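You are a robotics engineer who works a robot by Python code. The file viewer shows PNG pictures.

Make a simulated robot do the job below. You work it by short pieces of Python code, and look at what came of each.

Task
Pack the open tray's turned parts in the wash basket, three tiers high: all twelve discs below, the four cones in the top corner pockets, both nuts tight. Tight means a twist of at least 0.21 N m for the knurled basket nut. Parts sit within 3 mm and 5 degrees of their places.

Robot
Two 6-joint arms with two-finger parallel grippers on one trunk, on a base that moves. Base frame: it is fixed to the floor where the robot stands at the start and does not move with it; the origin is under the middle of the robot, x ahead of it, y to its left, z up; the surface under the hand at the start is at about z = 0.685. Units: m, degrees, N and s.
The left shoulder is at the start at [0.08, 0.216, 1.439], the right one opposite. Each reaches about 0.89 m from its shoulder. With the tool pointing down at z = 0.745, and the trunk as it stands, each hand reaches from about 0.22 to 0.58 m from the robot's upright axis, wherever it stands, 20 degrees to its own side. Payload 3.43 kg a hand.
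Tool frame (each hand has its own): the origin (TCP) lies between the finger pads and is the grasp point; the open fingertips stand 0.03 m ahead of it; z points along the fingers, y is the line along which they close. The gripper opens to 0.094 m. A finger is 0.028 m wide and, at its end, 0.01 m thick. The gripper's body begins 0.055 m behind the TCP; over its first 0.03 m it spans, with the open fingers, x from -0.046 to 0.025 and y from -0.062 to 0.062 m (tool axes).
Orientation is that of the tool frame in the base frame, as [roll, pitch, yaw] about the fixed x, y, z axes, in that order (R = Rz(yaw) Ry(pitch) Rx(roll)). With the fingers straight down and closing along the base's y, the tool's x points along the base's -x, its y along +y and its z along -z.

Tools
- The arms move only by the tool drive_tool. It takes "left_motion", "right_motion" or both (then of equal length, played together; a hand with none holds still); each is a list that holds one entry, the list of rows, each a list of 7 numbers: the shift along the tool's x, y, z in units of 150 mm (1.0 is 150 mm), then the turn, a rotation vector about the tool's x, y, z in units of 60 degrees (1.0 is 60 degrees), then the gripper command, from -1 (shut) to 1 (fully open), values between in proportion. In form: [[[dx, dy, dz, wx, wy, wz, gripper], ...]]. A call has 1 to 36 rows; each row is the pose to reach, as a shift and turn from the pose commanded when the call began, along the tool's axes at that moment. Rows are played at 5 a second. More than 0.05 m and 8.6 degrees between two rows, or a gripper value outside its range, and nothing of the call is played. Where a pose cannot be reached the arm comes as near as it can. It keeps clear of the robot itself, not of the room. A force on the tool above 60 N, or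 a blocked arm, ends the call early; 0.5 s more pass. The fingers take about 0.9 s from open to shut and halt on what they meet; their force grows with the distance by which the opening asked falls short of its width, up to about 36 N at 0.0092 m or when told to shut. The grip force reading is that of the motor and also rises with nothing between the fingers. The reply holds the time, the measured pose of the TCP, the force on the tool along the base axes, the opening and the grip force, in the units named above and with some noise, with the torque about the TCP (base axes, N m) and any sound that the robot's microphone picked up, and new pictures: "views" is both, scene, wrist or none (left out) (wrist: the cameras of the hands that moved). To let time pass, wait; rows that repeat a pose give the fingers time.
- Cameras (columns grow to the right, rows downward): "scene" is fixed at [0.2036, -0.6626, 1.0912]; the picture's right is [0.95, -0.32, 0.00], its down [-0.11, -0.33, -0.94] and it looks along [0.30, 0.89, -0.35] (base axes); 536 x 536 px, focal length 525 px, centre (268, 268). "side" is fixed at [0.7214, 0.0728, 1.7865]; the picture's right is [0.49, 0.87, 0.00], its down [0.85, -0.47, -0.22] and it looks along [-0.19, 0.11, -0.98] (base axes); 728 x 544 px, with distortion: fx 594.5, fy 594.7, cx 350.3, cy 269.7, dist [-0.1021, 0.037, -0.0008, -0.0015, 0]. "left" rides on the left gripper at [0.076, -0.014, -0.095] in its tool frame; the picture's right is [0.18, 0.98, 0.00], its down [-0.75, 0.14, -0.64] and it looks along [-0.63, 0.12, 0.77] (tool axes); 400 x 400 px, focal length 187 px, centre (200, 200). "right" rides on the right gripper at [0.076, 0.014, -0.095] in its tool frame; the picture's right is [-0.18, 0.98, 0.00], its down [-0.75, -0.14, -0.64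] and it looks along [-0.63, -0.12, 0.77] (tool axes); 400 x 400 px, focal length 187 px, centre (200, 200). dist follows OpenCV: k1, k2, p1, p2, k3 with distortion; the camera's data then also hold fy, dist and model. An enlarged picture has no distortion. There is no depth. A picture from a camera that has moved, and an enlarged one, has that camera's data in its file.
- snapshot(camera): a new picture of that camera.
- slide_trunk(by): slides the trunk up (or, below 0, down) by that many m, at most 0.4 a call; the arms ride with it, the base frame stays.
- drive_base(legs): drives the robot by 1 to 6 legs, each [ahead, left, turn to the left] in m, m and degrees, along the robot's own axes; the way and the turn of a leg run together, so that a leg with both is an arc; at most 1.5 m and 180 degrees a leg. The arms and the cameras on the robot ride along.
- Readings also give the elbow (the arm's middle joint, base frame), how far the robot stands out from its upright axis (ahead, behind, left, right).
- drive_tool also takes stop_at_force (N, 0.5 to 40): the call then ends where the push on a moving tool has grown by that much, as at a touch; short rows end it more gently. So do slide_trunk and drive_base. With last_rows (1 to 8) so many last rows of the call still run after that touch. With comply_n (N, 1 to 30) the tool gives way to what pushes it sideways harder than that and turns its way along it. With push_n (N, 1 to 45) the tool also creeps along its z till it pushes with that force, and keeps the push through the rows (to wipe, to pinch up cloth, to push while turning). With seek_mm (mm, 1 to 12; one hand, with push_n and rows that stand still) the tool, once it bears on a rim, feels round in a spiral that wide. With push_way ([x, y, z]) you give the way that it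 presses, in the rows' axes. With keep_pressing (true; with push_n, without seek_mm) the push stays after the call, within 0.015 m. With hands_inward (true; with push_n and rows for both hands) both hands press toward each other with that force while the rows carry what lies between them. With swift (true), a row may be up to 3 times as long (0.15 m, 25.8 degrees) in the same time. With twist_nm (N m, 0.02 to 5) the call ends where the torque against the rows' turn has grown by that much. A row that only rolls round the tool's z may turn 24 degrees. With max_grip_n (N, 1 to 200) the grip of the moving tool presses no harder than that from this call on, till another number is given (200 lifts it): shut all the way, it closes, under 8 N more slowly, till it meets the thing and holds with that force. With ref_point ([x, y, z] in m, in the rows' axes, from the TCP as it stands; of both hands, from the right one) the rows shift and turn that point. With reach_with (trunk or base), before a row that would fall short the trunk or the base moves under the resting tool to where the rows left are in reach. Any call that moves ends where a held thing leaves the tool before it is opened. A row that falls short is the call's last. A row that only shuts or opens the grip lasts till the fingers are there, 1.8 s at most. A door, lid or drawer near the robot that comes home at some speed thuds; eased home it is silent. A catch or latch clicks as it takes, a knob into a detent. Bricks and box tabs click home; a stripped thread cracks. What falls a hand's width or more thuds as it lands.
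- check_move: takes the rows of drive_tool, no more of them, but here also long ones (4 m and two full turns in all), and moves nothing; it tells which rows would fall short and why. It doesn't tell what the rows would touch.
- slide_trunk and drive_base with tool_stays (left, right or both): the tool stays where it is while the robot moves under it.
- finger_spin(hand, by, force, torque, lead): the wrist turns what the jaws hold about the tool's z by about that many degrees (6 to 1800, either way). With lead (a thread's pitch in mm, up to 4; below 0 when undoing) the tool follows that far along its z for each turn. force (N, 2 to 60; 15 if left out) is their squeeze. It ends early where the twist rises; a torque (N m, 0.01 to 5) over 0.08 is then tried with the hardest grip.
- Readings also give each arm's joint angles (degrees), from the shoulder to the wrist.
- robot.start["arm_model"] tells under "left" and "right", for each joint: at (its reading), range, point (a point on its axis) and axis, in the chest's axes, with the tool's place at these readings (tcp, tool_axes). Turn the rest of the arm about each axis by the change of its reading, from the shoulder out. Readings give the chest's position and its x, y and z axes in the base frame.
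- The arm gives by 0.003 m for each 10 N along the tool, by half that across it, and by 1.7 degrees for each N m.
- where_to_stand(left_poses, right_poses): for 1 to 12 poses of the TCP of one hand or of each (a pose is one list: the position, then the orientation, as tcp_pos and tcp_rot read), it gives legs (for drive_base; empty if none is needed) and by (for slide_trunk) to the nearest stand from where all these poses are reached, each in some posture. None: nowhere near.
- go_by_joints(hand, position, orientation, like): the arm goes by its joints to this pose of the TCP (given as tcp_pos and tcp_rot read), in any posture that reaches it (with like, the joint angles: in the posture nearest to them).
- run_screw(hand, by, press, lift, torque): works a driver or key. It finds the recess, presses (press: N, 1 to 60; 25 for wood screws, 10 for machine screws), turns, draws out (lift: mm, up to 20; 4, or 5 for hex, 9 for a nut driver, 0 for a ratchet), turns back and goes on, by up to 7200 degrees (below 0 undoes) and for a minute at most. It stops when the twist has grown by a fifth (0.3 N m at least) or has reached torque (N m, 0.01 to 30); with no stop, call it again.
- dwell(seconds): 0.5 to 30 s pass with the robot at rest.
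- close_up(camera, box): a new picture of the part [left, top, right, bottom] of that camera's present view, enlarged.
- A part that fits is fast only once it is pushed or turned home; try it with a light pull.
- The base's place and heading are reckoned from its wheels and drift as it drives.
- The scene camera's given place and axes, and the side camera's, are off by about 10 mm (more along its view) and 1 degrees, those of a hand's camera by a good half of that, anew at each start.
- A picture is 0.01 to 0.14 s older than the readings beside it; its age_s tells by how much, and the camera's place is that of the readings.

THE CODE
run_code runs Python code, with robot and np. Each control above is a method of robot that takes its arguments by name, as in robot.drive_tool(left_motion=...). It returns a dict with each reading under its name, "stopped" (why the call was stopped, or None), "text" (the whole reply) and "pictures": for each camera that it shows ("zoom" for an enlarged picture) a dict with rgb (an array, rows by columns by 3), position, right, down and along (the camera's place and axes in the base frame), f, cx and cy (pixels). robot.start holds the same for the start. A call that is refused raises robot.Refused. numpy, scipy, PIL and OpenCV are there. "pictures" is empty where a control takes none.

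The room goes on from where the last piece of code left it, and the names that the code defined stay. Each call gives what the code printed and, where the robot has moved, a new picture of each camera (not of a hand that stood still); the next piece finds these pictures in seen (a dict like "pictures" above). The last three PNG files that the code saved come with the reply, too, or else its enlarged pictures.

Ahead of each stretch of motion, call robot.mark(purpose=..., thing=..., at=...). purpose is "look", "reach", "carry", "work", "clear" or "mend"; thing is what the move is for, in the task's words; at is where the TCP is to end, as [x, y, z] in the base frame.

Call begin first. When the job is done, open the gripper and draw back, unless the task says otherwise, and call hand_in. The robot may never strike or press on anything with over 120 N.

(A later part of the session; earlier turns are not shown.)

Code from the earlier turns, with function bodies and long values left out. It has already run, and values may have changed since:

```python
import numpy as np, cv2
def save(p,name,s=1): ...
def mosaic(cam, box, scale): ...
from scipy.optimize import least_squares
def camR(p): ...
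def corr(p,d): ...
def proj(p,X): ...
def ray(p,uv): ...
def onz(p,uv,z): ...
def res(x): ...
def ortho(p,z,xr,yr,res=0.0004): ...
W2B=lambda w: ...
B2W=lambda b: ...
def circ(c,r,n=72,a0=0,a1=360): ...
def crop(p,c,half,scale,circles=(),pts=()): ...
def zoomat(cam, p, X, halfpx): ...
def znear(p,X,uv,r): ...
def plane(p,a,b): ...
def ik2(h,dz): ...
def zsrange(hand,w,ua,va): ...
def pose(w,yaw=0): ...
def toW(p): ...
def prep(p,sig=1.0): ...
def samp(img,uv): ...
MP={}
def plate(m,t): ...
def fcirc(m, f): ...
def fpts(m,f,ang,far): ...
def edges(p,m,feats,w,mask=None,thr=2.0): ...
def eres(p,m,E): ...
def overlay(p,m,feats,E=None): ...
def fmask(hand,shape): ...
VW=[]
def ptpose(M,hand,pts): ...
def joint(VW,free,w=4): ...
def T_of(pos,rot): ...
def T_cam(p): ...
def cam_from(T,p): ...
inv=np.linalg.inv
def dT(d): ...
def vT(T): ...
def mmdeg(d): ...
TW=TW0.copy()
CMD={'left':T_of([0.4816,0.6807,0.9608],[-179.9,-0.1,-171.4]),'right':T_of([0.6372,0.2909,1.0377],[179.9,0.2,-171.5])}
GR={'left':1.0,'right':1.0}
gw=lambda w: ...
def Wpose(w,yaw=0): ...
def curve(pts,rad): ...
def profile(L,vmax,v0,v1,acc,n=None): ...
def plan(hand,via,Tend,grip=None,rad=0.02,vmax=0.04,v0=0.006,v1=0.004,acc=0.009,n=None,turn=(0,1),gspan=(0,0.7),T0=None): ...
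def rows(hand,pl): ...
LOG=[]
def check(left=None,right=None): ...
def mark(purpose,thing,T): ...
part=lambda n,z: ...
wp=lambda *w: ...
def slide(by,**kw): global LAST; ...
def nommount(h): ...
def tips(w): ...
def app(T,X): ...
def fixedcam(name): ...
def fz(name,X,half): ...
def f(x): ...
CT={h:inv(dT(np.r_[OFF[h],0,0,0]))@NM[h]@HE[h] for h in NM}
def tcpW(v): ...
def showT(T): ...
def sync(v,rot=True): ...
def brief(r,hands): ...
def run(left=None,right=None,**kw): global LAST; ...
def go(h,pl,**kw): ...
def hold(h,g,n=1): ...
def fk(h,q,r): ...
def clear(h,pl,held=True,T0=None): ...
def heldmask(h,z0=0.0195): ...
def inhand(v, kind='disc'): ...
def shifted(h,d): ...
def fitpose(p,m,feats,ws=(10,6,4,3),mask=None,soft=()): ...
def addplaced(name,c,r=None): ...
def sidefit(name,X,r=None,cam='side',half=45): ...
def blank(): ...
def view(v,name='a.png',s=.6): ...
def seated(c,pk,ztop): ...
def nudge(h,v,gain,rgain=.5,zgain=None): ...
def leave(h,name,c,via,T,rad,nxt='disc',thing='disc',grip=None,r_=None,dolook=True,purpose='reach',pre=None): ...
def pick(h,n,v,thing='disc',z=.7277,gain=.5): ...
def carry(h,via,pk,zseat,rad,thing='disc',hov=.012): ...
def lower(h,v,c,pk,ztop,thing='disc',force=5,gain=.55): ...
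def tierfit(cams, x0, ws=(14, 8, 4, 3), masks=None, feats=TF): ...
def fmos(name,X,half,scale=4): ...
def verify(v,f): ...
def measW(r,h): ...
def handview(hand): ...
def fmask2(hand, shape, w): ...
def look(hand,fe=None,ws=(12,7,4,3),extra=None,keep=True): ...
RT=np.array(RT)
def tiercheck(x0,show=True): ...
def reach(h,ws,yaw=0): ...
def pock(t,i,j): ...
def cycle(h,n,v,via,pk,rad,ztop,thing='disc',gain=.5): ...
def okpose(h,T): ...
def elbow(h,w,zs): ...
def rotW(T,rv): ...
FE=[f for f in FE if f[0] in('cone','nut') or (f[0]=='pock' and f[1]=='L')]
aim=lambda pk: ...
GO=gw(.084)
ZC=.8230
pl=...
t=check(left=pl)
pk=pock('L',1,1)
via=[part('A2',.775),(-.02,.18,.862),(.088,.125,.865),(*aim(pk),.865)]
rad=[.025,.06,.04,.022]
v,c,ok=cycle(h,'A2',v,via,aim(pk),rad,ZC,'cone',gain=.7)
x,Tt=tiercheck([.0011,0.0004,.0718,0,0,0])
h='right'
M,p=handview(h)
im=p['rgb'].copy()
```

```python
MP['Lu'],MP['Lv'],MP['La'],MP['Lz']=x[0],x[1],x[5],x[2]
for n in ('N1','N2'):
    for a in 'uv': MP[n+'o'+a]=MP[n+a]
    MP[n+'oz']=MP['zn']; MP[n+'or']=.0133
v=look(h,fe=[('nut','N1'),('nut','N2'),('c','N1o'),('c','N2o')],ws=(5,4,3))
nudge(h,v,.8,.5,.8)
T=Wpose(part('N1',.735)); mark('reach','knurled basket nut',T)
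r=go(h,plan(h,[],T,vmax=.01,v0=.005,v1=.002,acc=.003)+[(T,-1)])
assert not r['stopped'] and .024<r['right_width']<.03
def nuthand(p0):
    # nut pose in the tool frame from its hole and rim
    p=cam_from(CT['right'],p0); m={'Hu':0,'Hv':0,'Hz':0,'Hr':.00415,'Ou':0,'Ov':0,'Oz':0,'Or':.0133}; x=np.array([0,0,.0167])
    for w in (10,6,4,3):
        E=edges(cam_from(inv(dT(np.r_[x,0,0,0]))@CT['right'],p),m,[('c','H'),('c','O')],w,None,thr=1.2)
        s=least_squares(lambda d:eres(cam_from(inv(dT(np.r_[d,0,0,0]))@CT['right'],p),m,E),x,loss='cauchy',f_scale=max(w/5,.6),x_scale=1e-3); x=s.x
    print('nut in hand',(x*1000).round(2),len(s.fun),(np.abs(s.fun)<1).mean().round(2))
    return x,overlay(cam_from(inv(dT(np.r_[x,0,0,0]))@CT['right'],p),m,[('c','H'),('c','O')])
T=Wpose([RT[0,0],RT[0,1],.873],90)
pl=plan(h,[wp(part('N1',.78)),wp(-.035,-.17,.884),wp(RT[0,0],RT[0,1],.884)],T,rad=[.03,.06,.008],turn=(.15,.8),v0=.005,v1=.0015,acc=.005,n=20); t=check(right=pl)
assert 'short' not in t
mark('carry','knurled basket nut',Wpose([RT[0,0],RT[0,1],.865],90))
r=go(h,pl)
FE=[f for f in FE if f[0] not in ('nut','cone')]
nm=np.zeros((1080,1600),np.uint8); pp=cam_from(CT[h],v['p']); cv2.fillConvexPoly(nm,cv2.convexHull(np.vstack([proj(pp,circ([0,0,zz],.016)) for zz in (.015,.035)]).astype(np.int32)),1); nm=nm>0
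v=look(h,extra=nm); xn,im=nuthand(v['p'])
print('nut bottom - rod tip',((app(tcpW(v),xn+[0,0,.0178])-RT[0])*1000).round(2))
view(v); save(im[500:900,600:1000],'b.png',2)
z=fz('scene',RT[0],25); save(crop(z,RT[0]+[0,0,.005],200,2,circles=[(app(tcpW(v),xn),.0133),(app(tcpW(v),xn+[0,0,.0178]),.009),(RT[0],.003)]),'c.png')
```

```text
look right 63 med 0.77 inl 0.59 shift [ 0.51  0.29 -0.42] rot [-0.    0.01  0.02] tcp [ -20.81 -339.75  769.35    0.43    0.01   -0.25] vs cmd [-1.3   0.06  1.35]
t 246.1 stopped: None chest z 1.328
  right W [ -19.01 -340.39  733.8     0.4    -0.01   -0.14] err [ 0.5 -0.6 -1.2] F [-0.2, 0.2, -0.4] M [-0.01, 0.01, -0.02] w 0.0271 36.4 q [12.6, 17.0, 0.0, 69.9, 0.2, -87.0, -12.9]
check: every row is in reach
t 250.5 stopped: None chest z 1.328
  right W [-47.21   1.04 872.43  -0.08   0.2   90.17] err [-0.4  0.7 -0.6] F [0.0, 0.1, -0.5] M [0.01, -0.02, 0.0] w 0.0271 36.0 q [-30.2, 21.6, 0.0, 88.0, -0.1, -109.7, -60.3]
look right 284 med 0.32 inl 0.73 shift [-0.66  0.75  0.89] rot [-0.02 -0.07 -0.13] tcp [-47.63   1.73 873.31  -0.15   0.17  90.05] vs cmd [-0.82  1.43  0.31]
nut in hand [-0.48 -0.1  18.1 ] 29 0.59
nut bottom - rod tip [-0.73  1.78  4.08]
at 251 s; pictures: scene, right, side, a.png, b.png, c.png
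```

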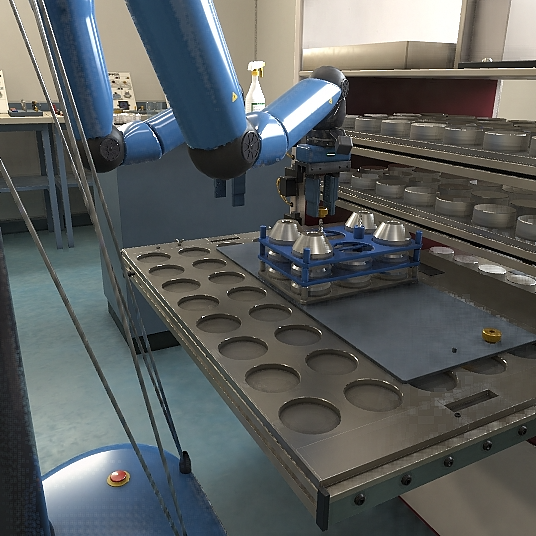

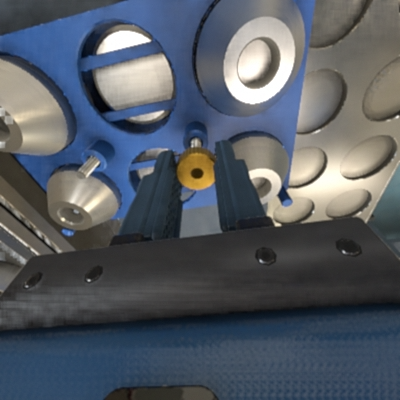

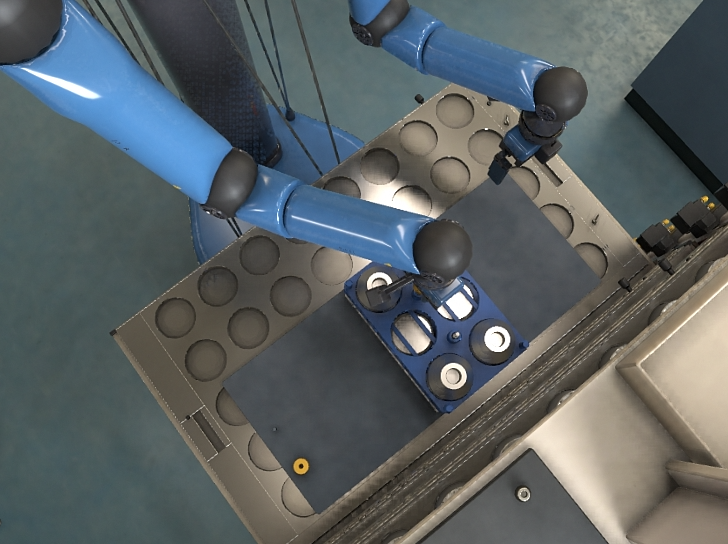

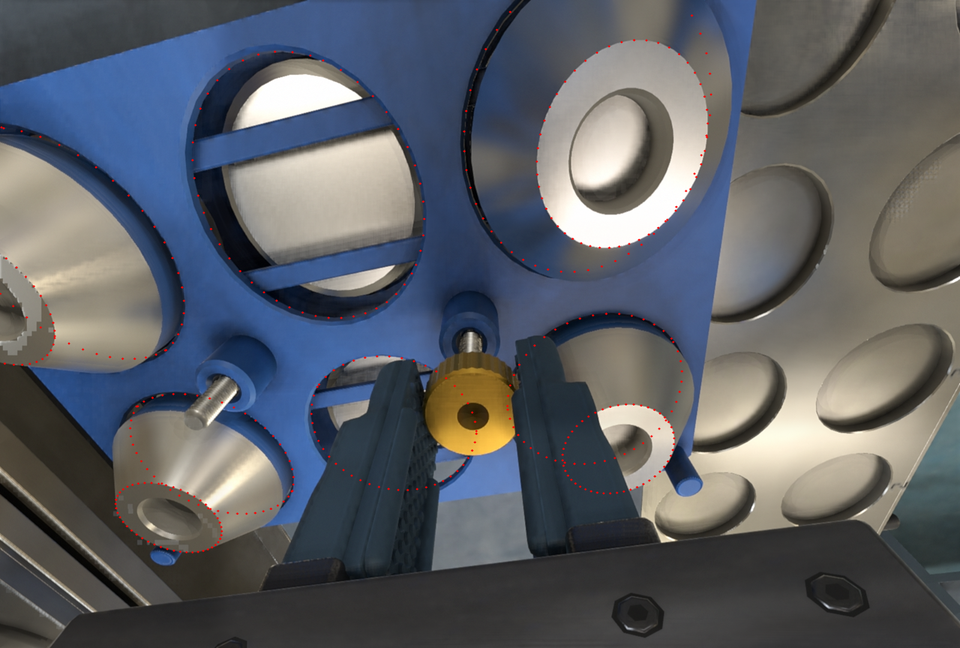

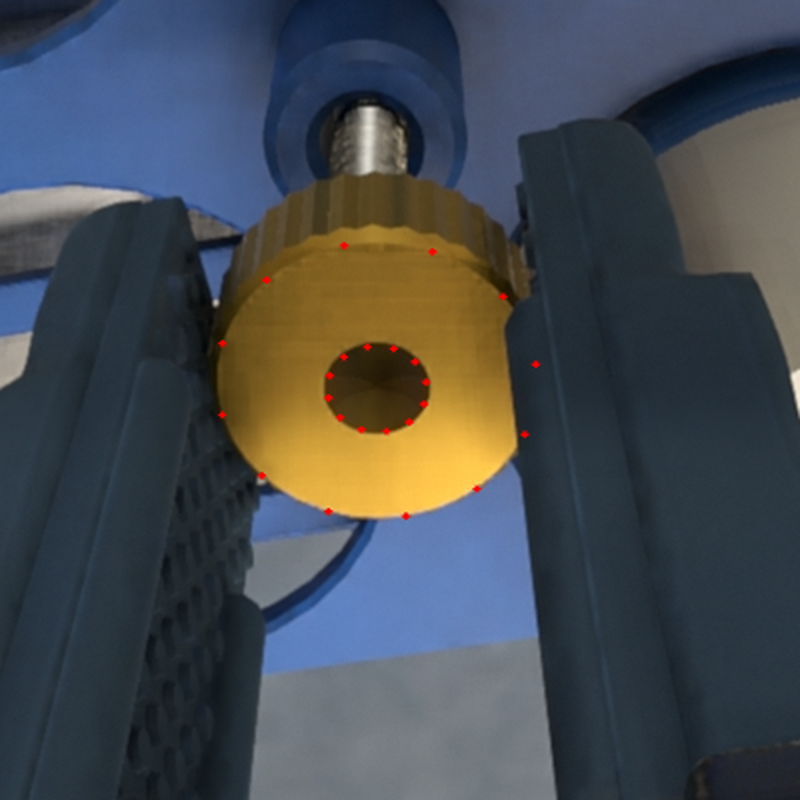

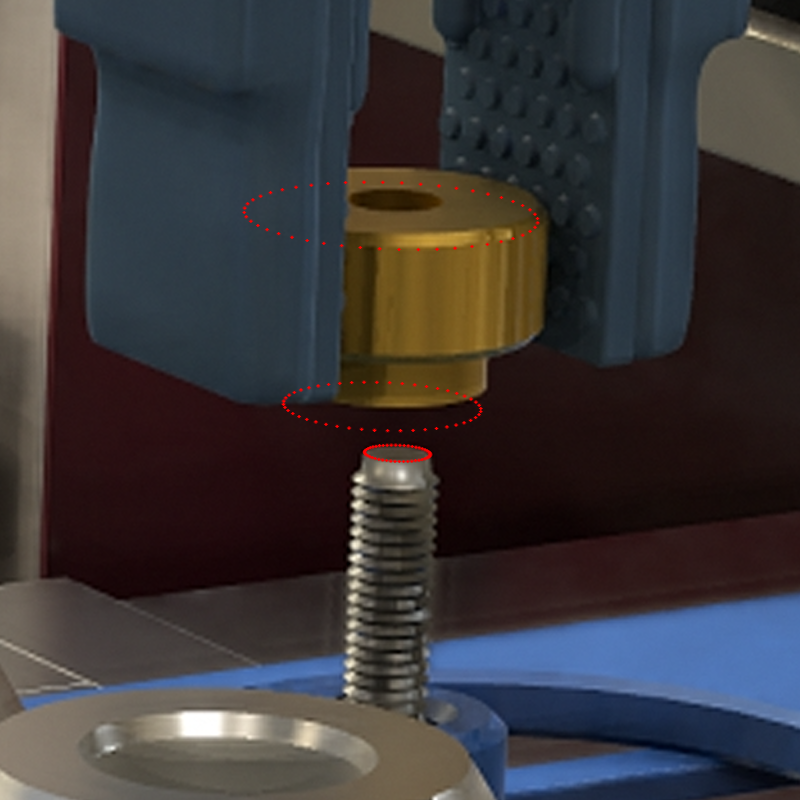

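```python
uvs=proj(z,RT[0]+[0,0,.005])+(np.array([395,199])-400)/2
uvh=np.array([600+377/2,500+388/2])
s=least_squares(lambda Y:np.r_[proj(z,Y)-uvs,proj(v['p'],Y)-uvh],RT[0]+[0,0,.02],x_scale=1e-3); NW=s.x
print('nut top - rod',((NW-RT[0])*1000).round(2),s.fun,'in tool',(app(inv(tcpW(v)),NW)*1000).round(2))
zs_=fz('side',NW,30)
zp=fz('scene',part('N1',.703),15)
save(np.hstack([crop(zs_,NW,180,2,circles=[(NW,.0133),(NW-[0,0,.0106],.014)]),crop(z,RT[0]+[0,0,.005],180,2,circles=[(NW,.0133),(NW-[0,0,.017],.009),(RT[0],.003)]),cv2.resize(zp['rgb'],(720,720))]),'c.png',.9)
```

```text
nut top - rod [-1.03  0.65 23.66] [0.5401 0.1727 0.4425 0.2544] in tool [ 0.73  0.21 16.32]
at 251 s; pictures: c.png
```

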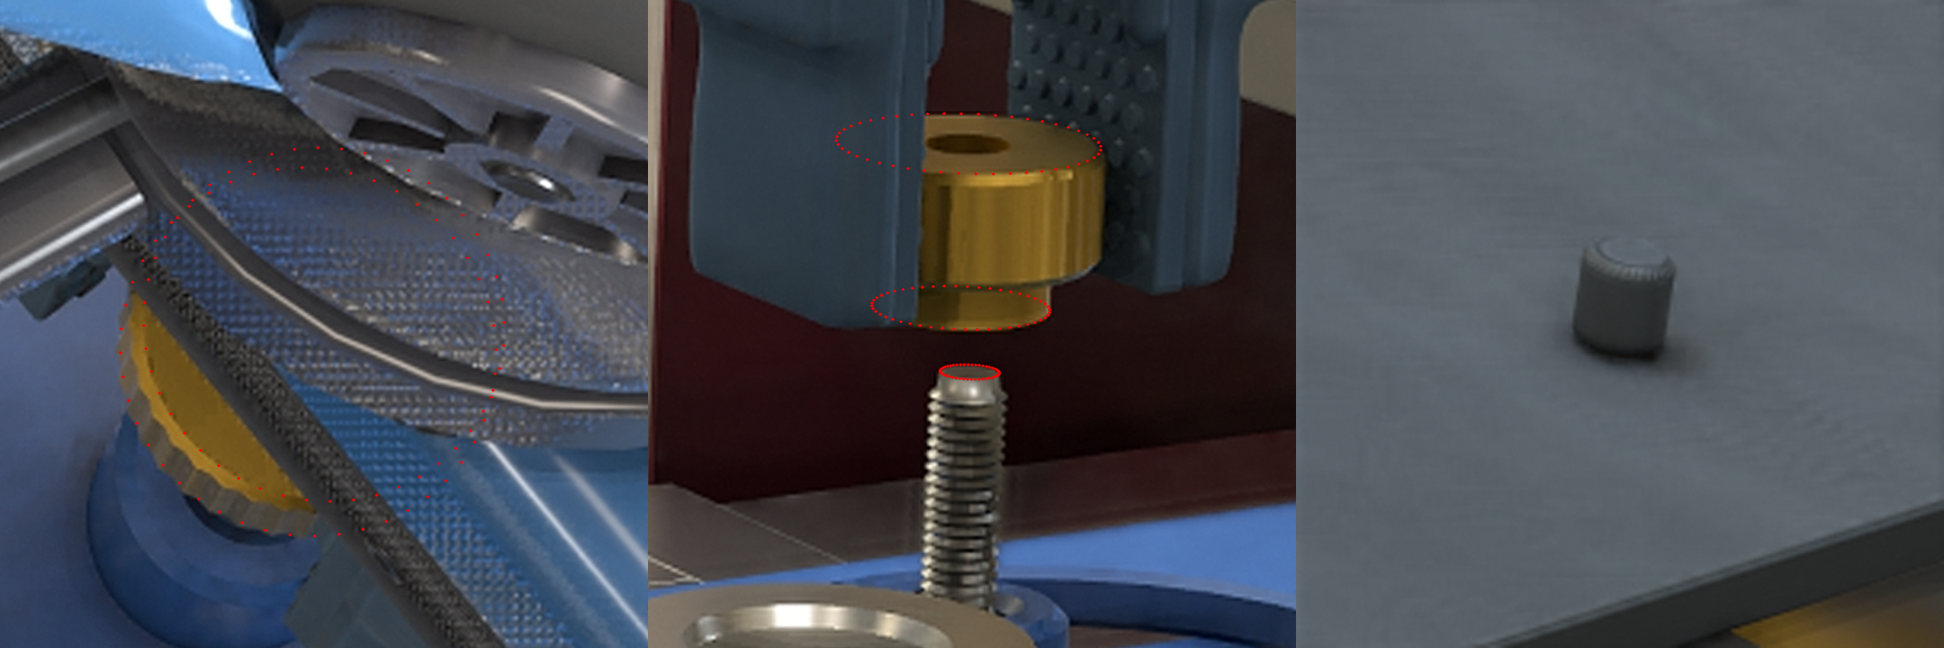

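```python
def nutview(i,guess,name='c.png'):
    z=fz('scene',RT[i],25); save(crop(z,RT[i]+[0,0,.0],200,2,circles=[(guess,.0133),(guess-[0,0,.017],.009),(RT[i],.003)]),name); return z
T1=shifted(h,[.0008,-.0005,-.002]); T2=shifted(h,[.0008,-.0005,-.0115])
r=go(h,[(T1,-1)]+plan(h,[],T2,vmax=.0015,v0=.0015,v1=.0012,T0=T1),stop_at_force=3)
v=look(h,extra=nm); NT=app(inv(tcpW(VW[-2])),NW); g=app(tcpW(v),NT); print('nut top - rod',((g-RT[0])*1000).round(2))
z=nutview(0,g)
```

```text
t 252.4 stopped: None chest z 1.328
  right W [-46.18   0.54 861.58  -0.04   0.17  90.17] err [-0.2  0.7  0.1] F [0.0, 0.4, -0.6] M [-0.02, 0.01, 0.02] w 0.0271 36.0 q [-30.0, 21.4, 0.0, 86.1, -0.1, -107.5, -60.5]
look right 272 med 0.32 inl 0.72 shift [-0.    0.33 -0.59] rot [-0.04 -0.08 -0.09] tcp [-45.96   0.79 860.97  -0.14   0.14  90.08] vs cmd [ 0.04  0.99 -0.53]
nut top - rod [ 0.64 -0.29 11.32]
at 252 s; pictures: scene, right, side, c.png
```

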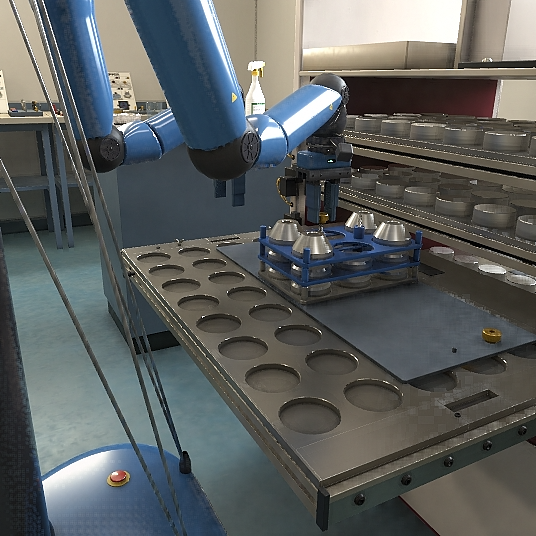

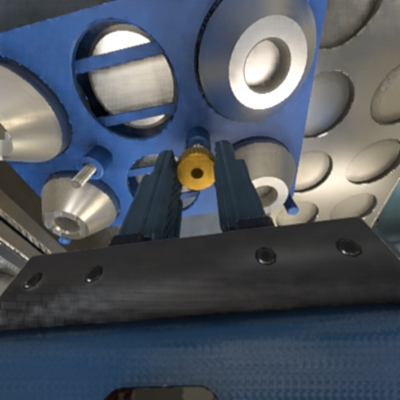

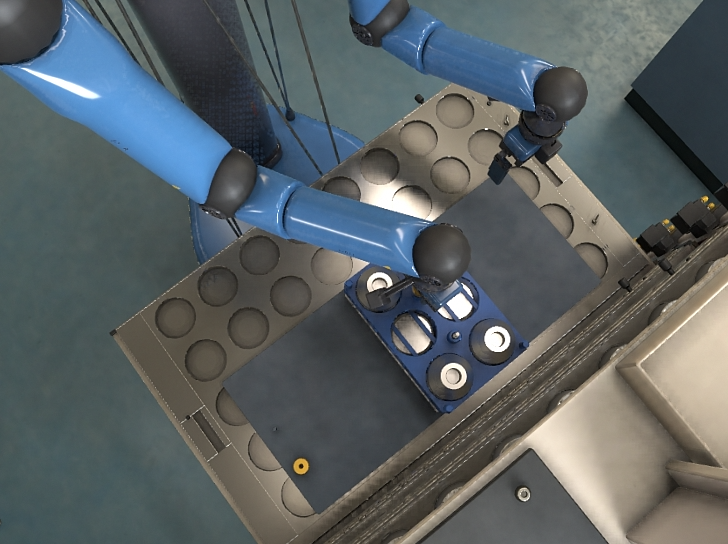

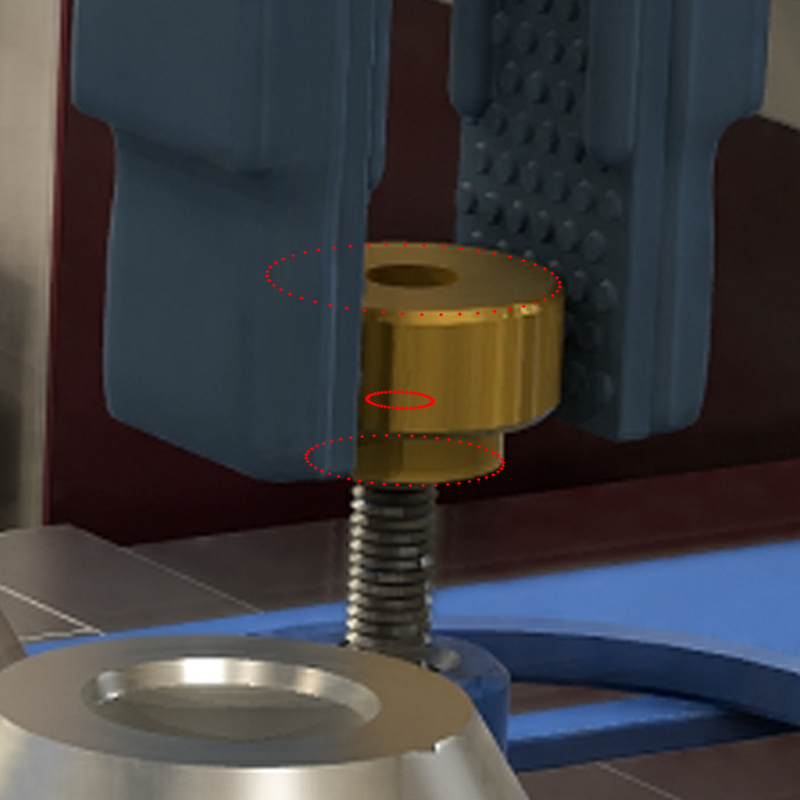

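```python
T2=shifted(h,[-.0002,0,-.008])
r=go(h,plan(h,[],T2,vmax=.0012,v0=.0012,v1=.0012),stop_at_force=3)
v=look(h,extra=nm); g=app(tcpW(v),NT); print('nut top - rod',((g-RT[0])*1000).round(2))
if r['stopped']:
    Tw=inv(TW)@T2; Tw[2,3]=tcpW(v)[2,3]; CMD[h]=TW@Tw
print(r['text'])
z=nutview(0,g)
```

```text
t 254.1 stopped: None chest z 1.328
  right W [-46.09   0.46 852.61   0.08   0.23  90.09] err [ 0.1  0.7 -0.9] F [0.1, -0.3, -0.8] M [0.01, 0.01, -0.02] w 0.0271 36.3 q [-30.0, 21.1, 0.0, 85.2, -0.1, -106.3, -60.5]
look right 262 med 0.35 inl 0.74 shift [-0.45  0.19  0.75] rot [-0.03 -0.14 -0.06] tcp [-46.26   0.58 853.35  -0.05   0.15  90.03] vs cmd [-0.06  0.79 -0.15]
nut top - rod [ 0.31 -0.47  3.71]
time: 254.1
left_tcp_pos: [0.4998, 0.5265, 0.8491]
left_tcp_rot: [180.0, 0.1, -171.1]
left_force: [-1.4, -0.1, 0.2]
left_ft_torque: [0.0, 0.04, -0.02]
left_width: 0.0938
left_grip_force: 0.0
left_joint angles: [14.8, 1.1, 0.0, 111.4, 0.0, -112.2, -14.4]
left_elbow: [0.2175, 0.4024, 0.9637]
right_tcp_pos: [0.6179, 0.2591, 0.8522]
right_tcp_rot: [-179.9, -0.1, -81.0]
right_force: [0.1, -0.3, -0.8]
right_ft_torque: [0.01, 0.01, -0.02]
right_width: 0.0271
right_grip_force: 36.3
right_joint angles: [-30.0, 21.1, 0.0, 85.2, -0.1, -106.3, -60.5]
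right_elbow: [0.3711, 0.0606, 1.0008]
right joints allow a turn about the tool's z of: [230.0, -110.0]
trunk travel left (down, up): [-0.66, 0.18]
robot x, y, heading: [0.1246, 0.1617, 8.6]
stands out: [0.548, 0.399, 0.368, 0.365]
chest position: [0.1304, 0.1615, 1.328]
chest axes: [[0.989, 0.1478, -0.0002], [-0.1478, 0.989, -0.0001], [0.0002, 0.0001, 1.0]]
at 254 s; pictures: scene, right, side, c.png
```

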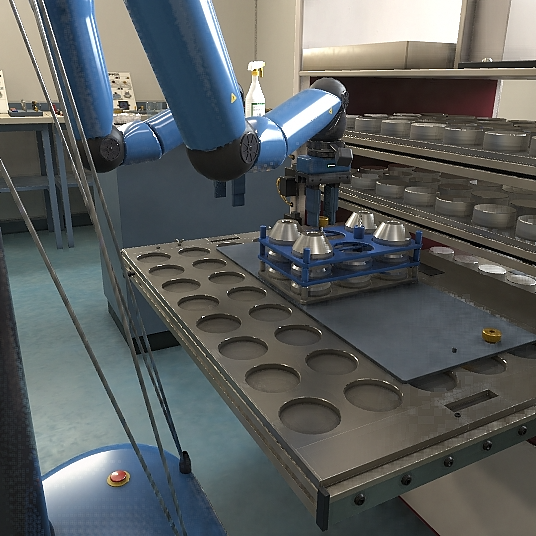

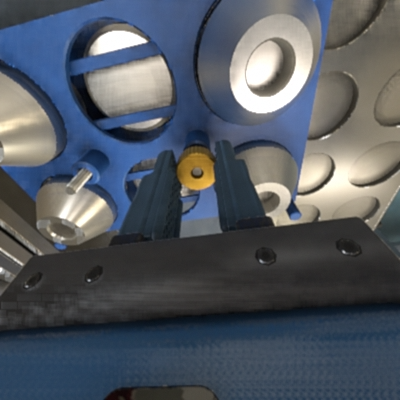

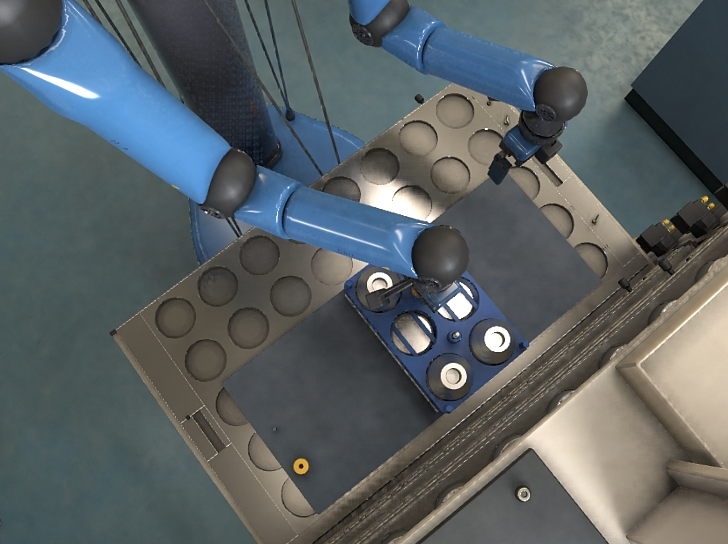

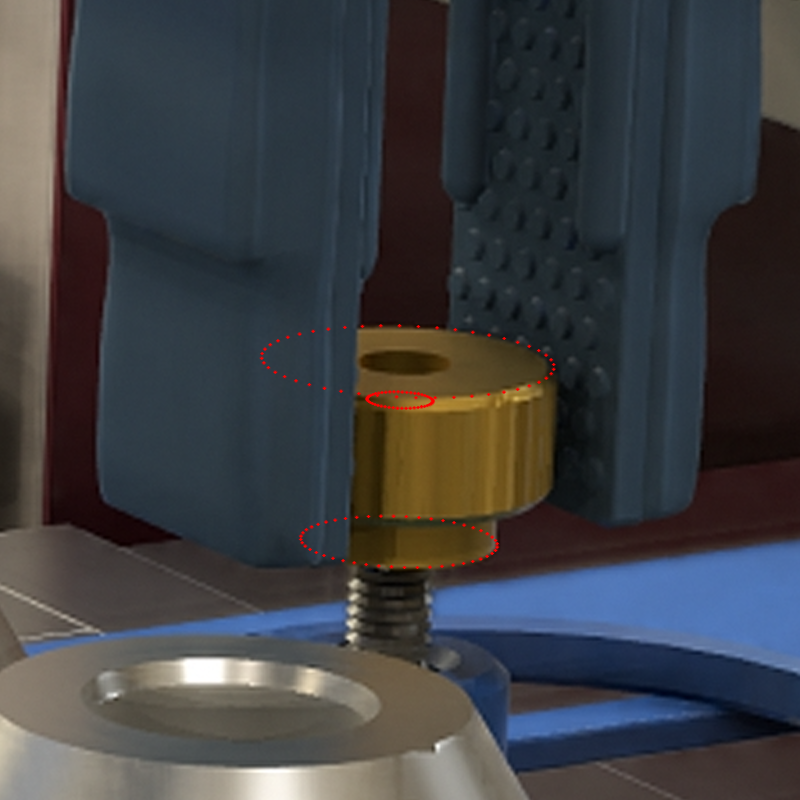

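```python
T2=shifted(h,[-.0001,.0002,-.0125])
r=go(h,plan(h,[],T2,vmax=.0014,v0=.0014,v1=.0012),stop_at_force=3)
v=look(h,extra=nm); g=app(tcpW(v),NT); print('nut top - rod',((g-RT[0])*1000).round(2),'gap to sleeve',round((g[2]-.017-.8084)*1000,2))
if r['stopped']:
    Tw=inv(TW)@T2; Tw[2,3]=tcpW(v)[2,3]; CMD[h]=TW@Tw
z=nutview(0,g)
```

```text
t 255.9 stopped: stopped in row 7 (right hand): the force on the tool changed by as much as was asked; the commanded pose now lies on the row's line, as far along as the tool got chest z 1.328
  right W [-45.21   0.67 847.81   0.11   0.06  90.14] err [1.1 0.7 6.8] F [0.2, 1.6, 0.6] M [0.04, 0.02, 0.0] w 0.0271 36.3 q [-30.0, 20.9, 0.0, 84.4, 0.0, -105.3, -60.5]
  > stopped in row 7 (right hand): the force on the tool changed by as much as was asked; the commanded pose now lies on the row's line, as far along as the tool got
look right 245 med 0.39 inl 0.71 shift [-1.14  0.72 -0.35] rot [-0.09 -0.03 -0.1 ] tcp [-46.19   1.23 847.37   0.02   0.11  90.04] vs cmd [-0.98  0.56 -0.44]
nut top - rod [ 0.38  0.19 -2.28] gap to sleeve 5.65
at 256 s; pictures: scene, right, side, c.png
```

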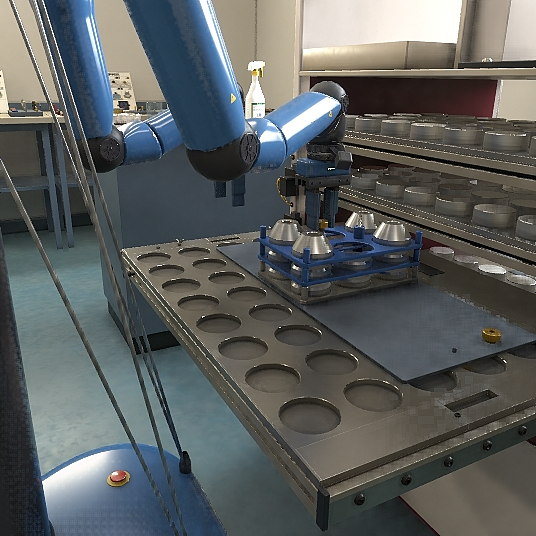

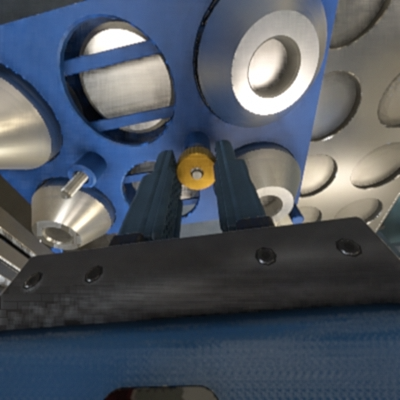

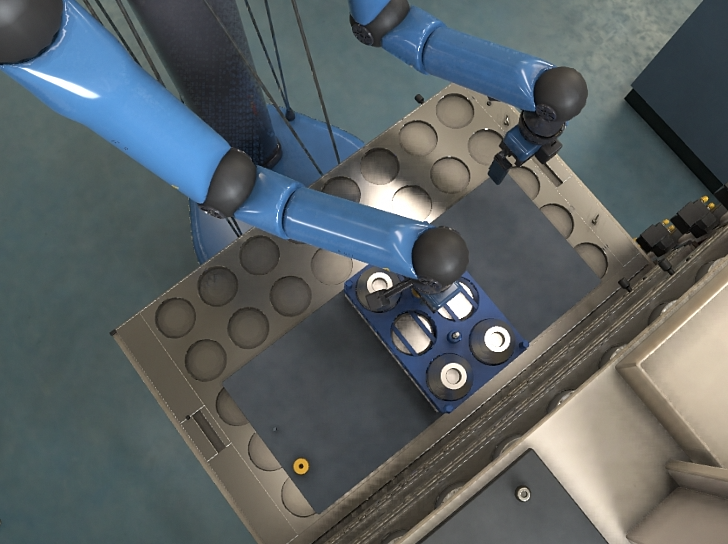

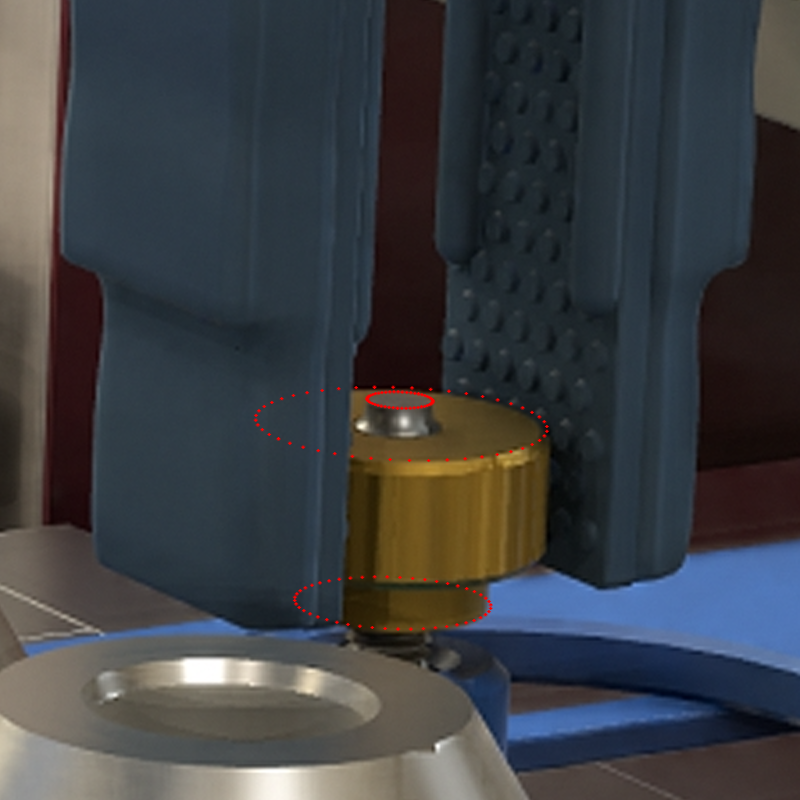

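```python
mark('work','knurled basket nut',Wpose([RT[0,0],RT[0,1],.8417],90))
r=robot.finger_spin(hand='right',by=1800,force=15,torque=0.32,lead=1.25); LAST=r; LOG.append(r)
print(r['text']); print({k_:v_ for k_,v_ in r.items() if k_ not in('text','pictures') and not k_.startswith(('left_','right_'))})
print(showT(measW(r,'right')))
z=nutview(0,np.r_[RT[0,:2],.8084+.017])
```

```text
time: 315.9
left_tcp_pos: [0.4997, 0.5264, 0.8491]
left_tcp_rot: [180.0, 0.1, -171.1]
left_force: [-0.3, 0.6, 0.7]
left_mean force: [0.09, 0.0, 0.0]
left_ft_torque: [0.0, 0.01, 0.01]
left_width: 0.0938
left_grip_force: 0.1
left_joint angles: [14.8, 1.1, 0.0, 111.4, 0.0, -112.2, -14.4]
left_elbow: [0.2175, 0.4024, 0.9637]
right_tcp_pos: [0.6181, 0.2586, 0.8423]
right_tcp_rot: [-179.5, -0.1, 68.6]
right_force: [0.0, -0.1, -0.2]
right_mean force: [-0.17, 0.06, -0.73]
right_ft_torque: [0.01, 0.03, 0.01]
right_width: 0.0425
right_grip_force: 0.1
right_joint angles: [-29.7, 21.0, 0.0, 83.6, 0.5, -104.9, 149.8]
right_elbow: [0.3713, 0.0598, 1.0033]
trunk travel left (down, up): [-0.66, 0.18]
robot x, y, heading: [0.1246, 0.1617, 8.6]
stands out: [0.574, 0.399, 0.368, 0.365]
chest position: [0.1304, 0.1614, 1.328]
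chest axes: [[0.989, 0.1477, -0.0002], [-0.1477, 0.989, -0.0001], [0.0002, 0.0001, 1.0]]
fingers rolled: 1110.0
strokes: 7
{'stopped': None, 'time': 315.9, 'trunk travel left (down, up)': [-0.66, 0.18], 'robot x, y, heading': [0.1246, 0.1617, 8.6], 'stands out': [0.574, 0.399, 0.368, 0.365], 'chest position': [0.1304, 0.1614, 1.328], 'chest axes': [[0.989, 0.1477, -0.0002], [-0.1477, 0.989, -0.0001], [0.0002, 0.0001, 1.0]], 'fingers rolled': 1110.0, 'strokes': 7}
[ -45.72   -1.09  843.75   -0.2     0.58 -120.25]
at 316 s; pictures: scene, right, side, c.png
```

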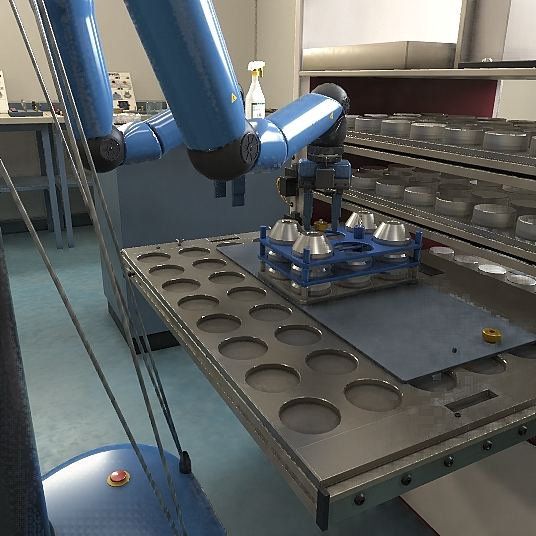

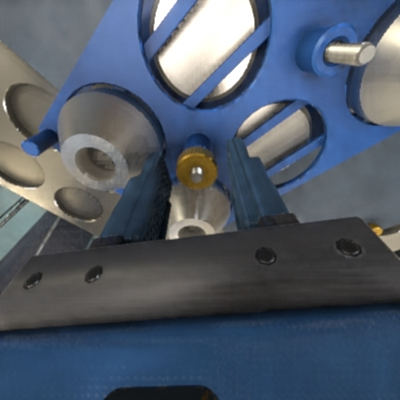

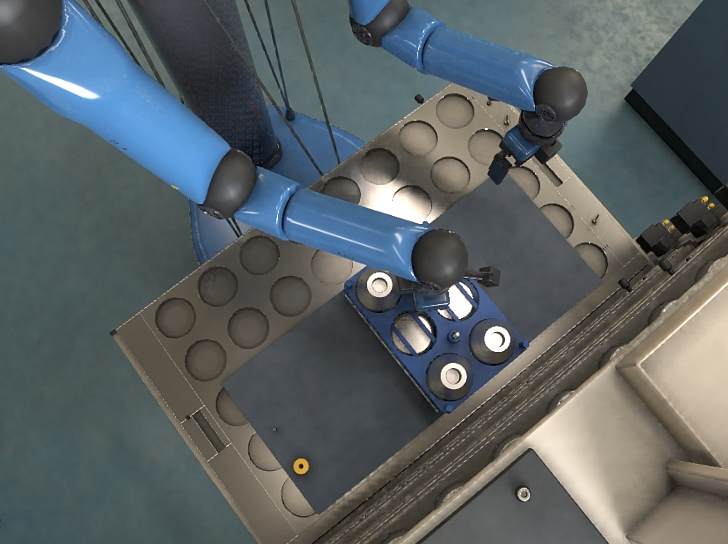

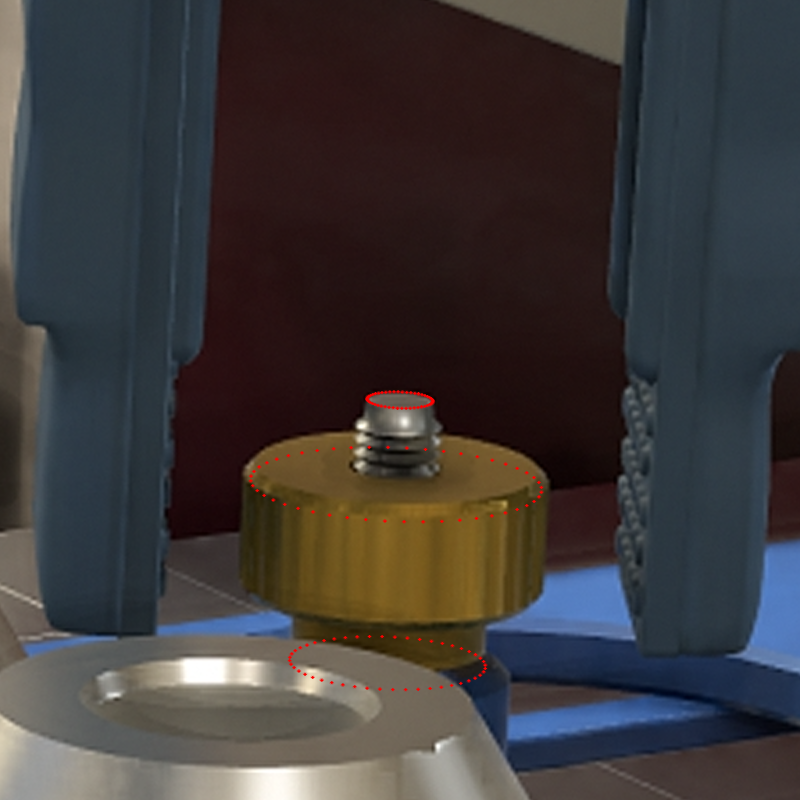

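```python
def spin(by=900,torque=.32):
    global LAST
    r=robot.finger_spin(hand='right',by=by,force=15,torque=torque,lead=1.25); LAST=r; LOG.append(r)
    print('\n'.join(l for l in r['text'].split('\n') if not l.startswith(('left_','chest','stands','robot x','trunk'))))
    print(showT(measW(r,'right'))); return r
r=spin(900)
z=nutview(0,np.r_[RT[0,:2],.8084+.017])
```

```text
time: 380.8
right_tcp_pos: [0.6183, 0.2587, 0.8381]
right_tcp_rot: [-179.7, -1.2, 121.8]
right_force: [0.0, -0.6, 0.3]
right_mean force: [-0.46, -0.08, 0.13]
right_ft_torque: [-0.02, 0.01, 0.02]
right_width: 0.0425
right_grip_force: 0.0
right_joint angles: [-29.5, 20.9, 0.0, 82.9, 1.2, -103.9, 96.4]
right_elbow: [0.371, 0.0629, 1.0044]
fingers rolled: 647.0
strokes: 7
stopped: the twist at the wrist rose to the torque asked for
[-45.51  -1.02 839.55   0.44   1.24 -67.04]
at 381 s; pictures: scene, right, side, c.png
```

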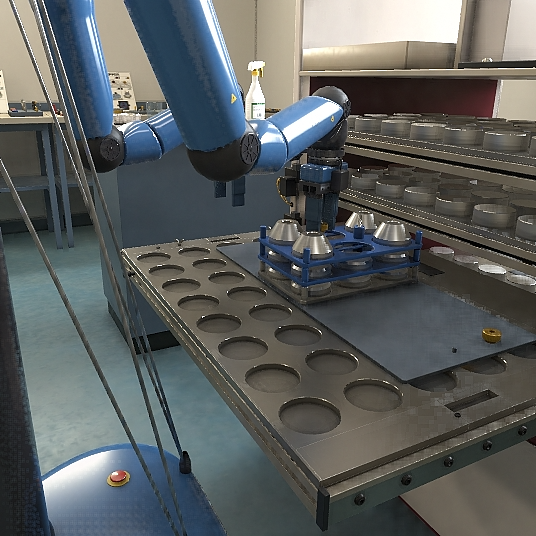

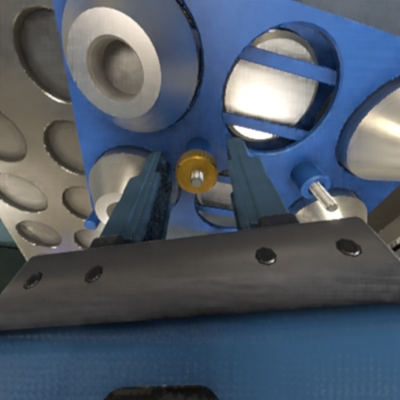

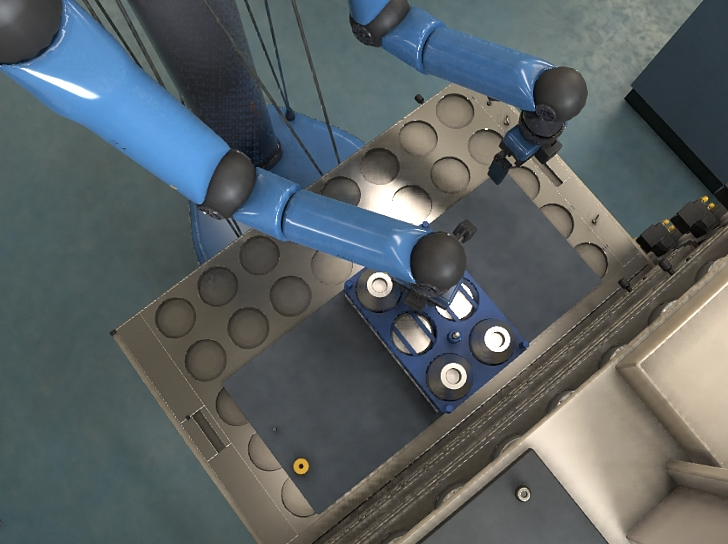

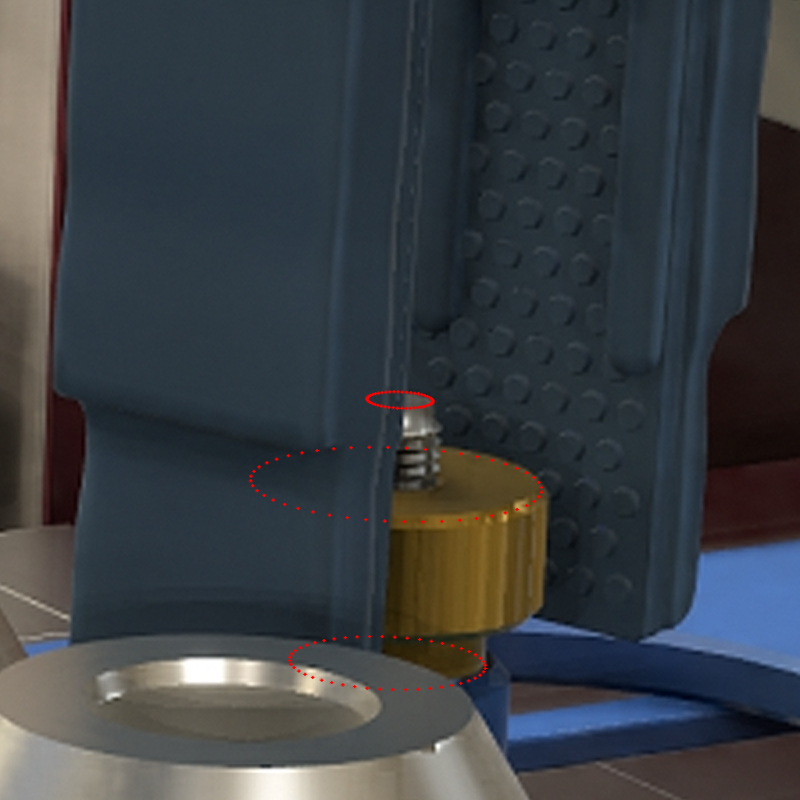

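```python
GR[h]=gw(.0425)
v=look(h,extra=nm); CMD[h]=TW@tcpW(v)
Tw=tcpW(v); p0=Tw[:3,3]
T=Wpose(part('N2',.757))
pl=plan(h,[wp(p0[0],p0[1],.88),wp(-.01,-.15,.878),wp(part('N2',.80))],T,grip=gw(.046),rad=[.012,.05,.03],turn=(.2,.85),gspan=(.4,1),v1=.002,n=19)
cl=clear(h,pl,False); print(len(pl),cl); t=check(right=pl)
assert 'short' not in t and cl[0]>.006
mark('clear','knurled basket nut',Wpose([p0[0],p0[1],.88]))
mark('reach','knurled basket nut',Wpose(part('N2',.735)))
r=go(h,pl)
v=look(h,fe=[('nut','N2'),('c','N2o')],ws=(8,5,4,3)); view(v)
for n in ('C-1R','C-1L','C1R','C1L'): sidefit(n,[MP[n+'u'],MP[n+'v'],ZC],MP['rc'])
z=nutview(0,np.r_[RT[0,:2],.8084+.017])
```

```text
look right 171 med 0.43 inl 0.71 shift [-0.64 -0.81  0.04] rot [ 0.06 -0.02  0.03] tcp [-46.62   0.02 838.9    0.65   1.07 -67.02] vs cmd [-0.32  0.03 -8.47]
19 (np.float64(0.0164), (-0.018, -0.04025, 0.03), array([-0.047,  0.   ,  0.839]))
check: every row is in reach
t 384.9 stopped: None chest z 1.328
  right W [  61.83 -339.81  757.15    0.08    0.24    0.23] err [ 1.4 -0.   0.2] F [-1.0, -0.4, 0.5] M [0.02, -0.01, 0.0] w 0.0464 0.1 q [10.6, 32.8, 0.0, 48.9, -0.2, -82.1, -11.2]
look right 29 med 1.16 inl 0.48 shift [-0.97 -0.12  2.51] rot [-0. -0. -0.] tcp [  60.86 -339.93  759.67    0.08    0.24    0.23] vs cmd [ 0.4  -0.14  2.67]
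C-1R side [-94.7  -47.31 823.  ] n 60 inl 1.0
C-1L side [-95.3   46.83 823.  ] n 60 inl 1.0
C1R side [ 96.62 -46.54 823.  ] n 60 inl 1.0
C1L side [ 95.44  48.43 823.  ] n 60 inl 1.0
at 385 s; pictures: scene, right, side, a.png, c.png
```

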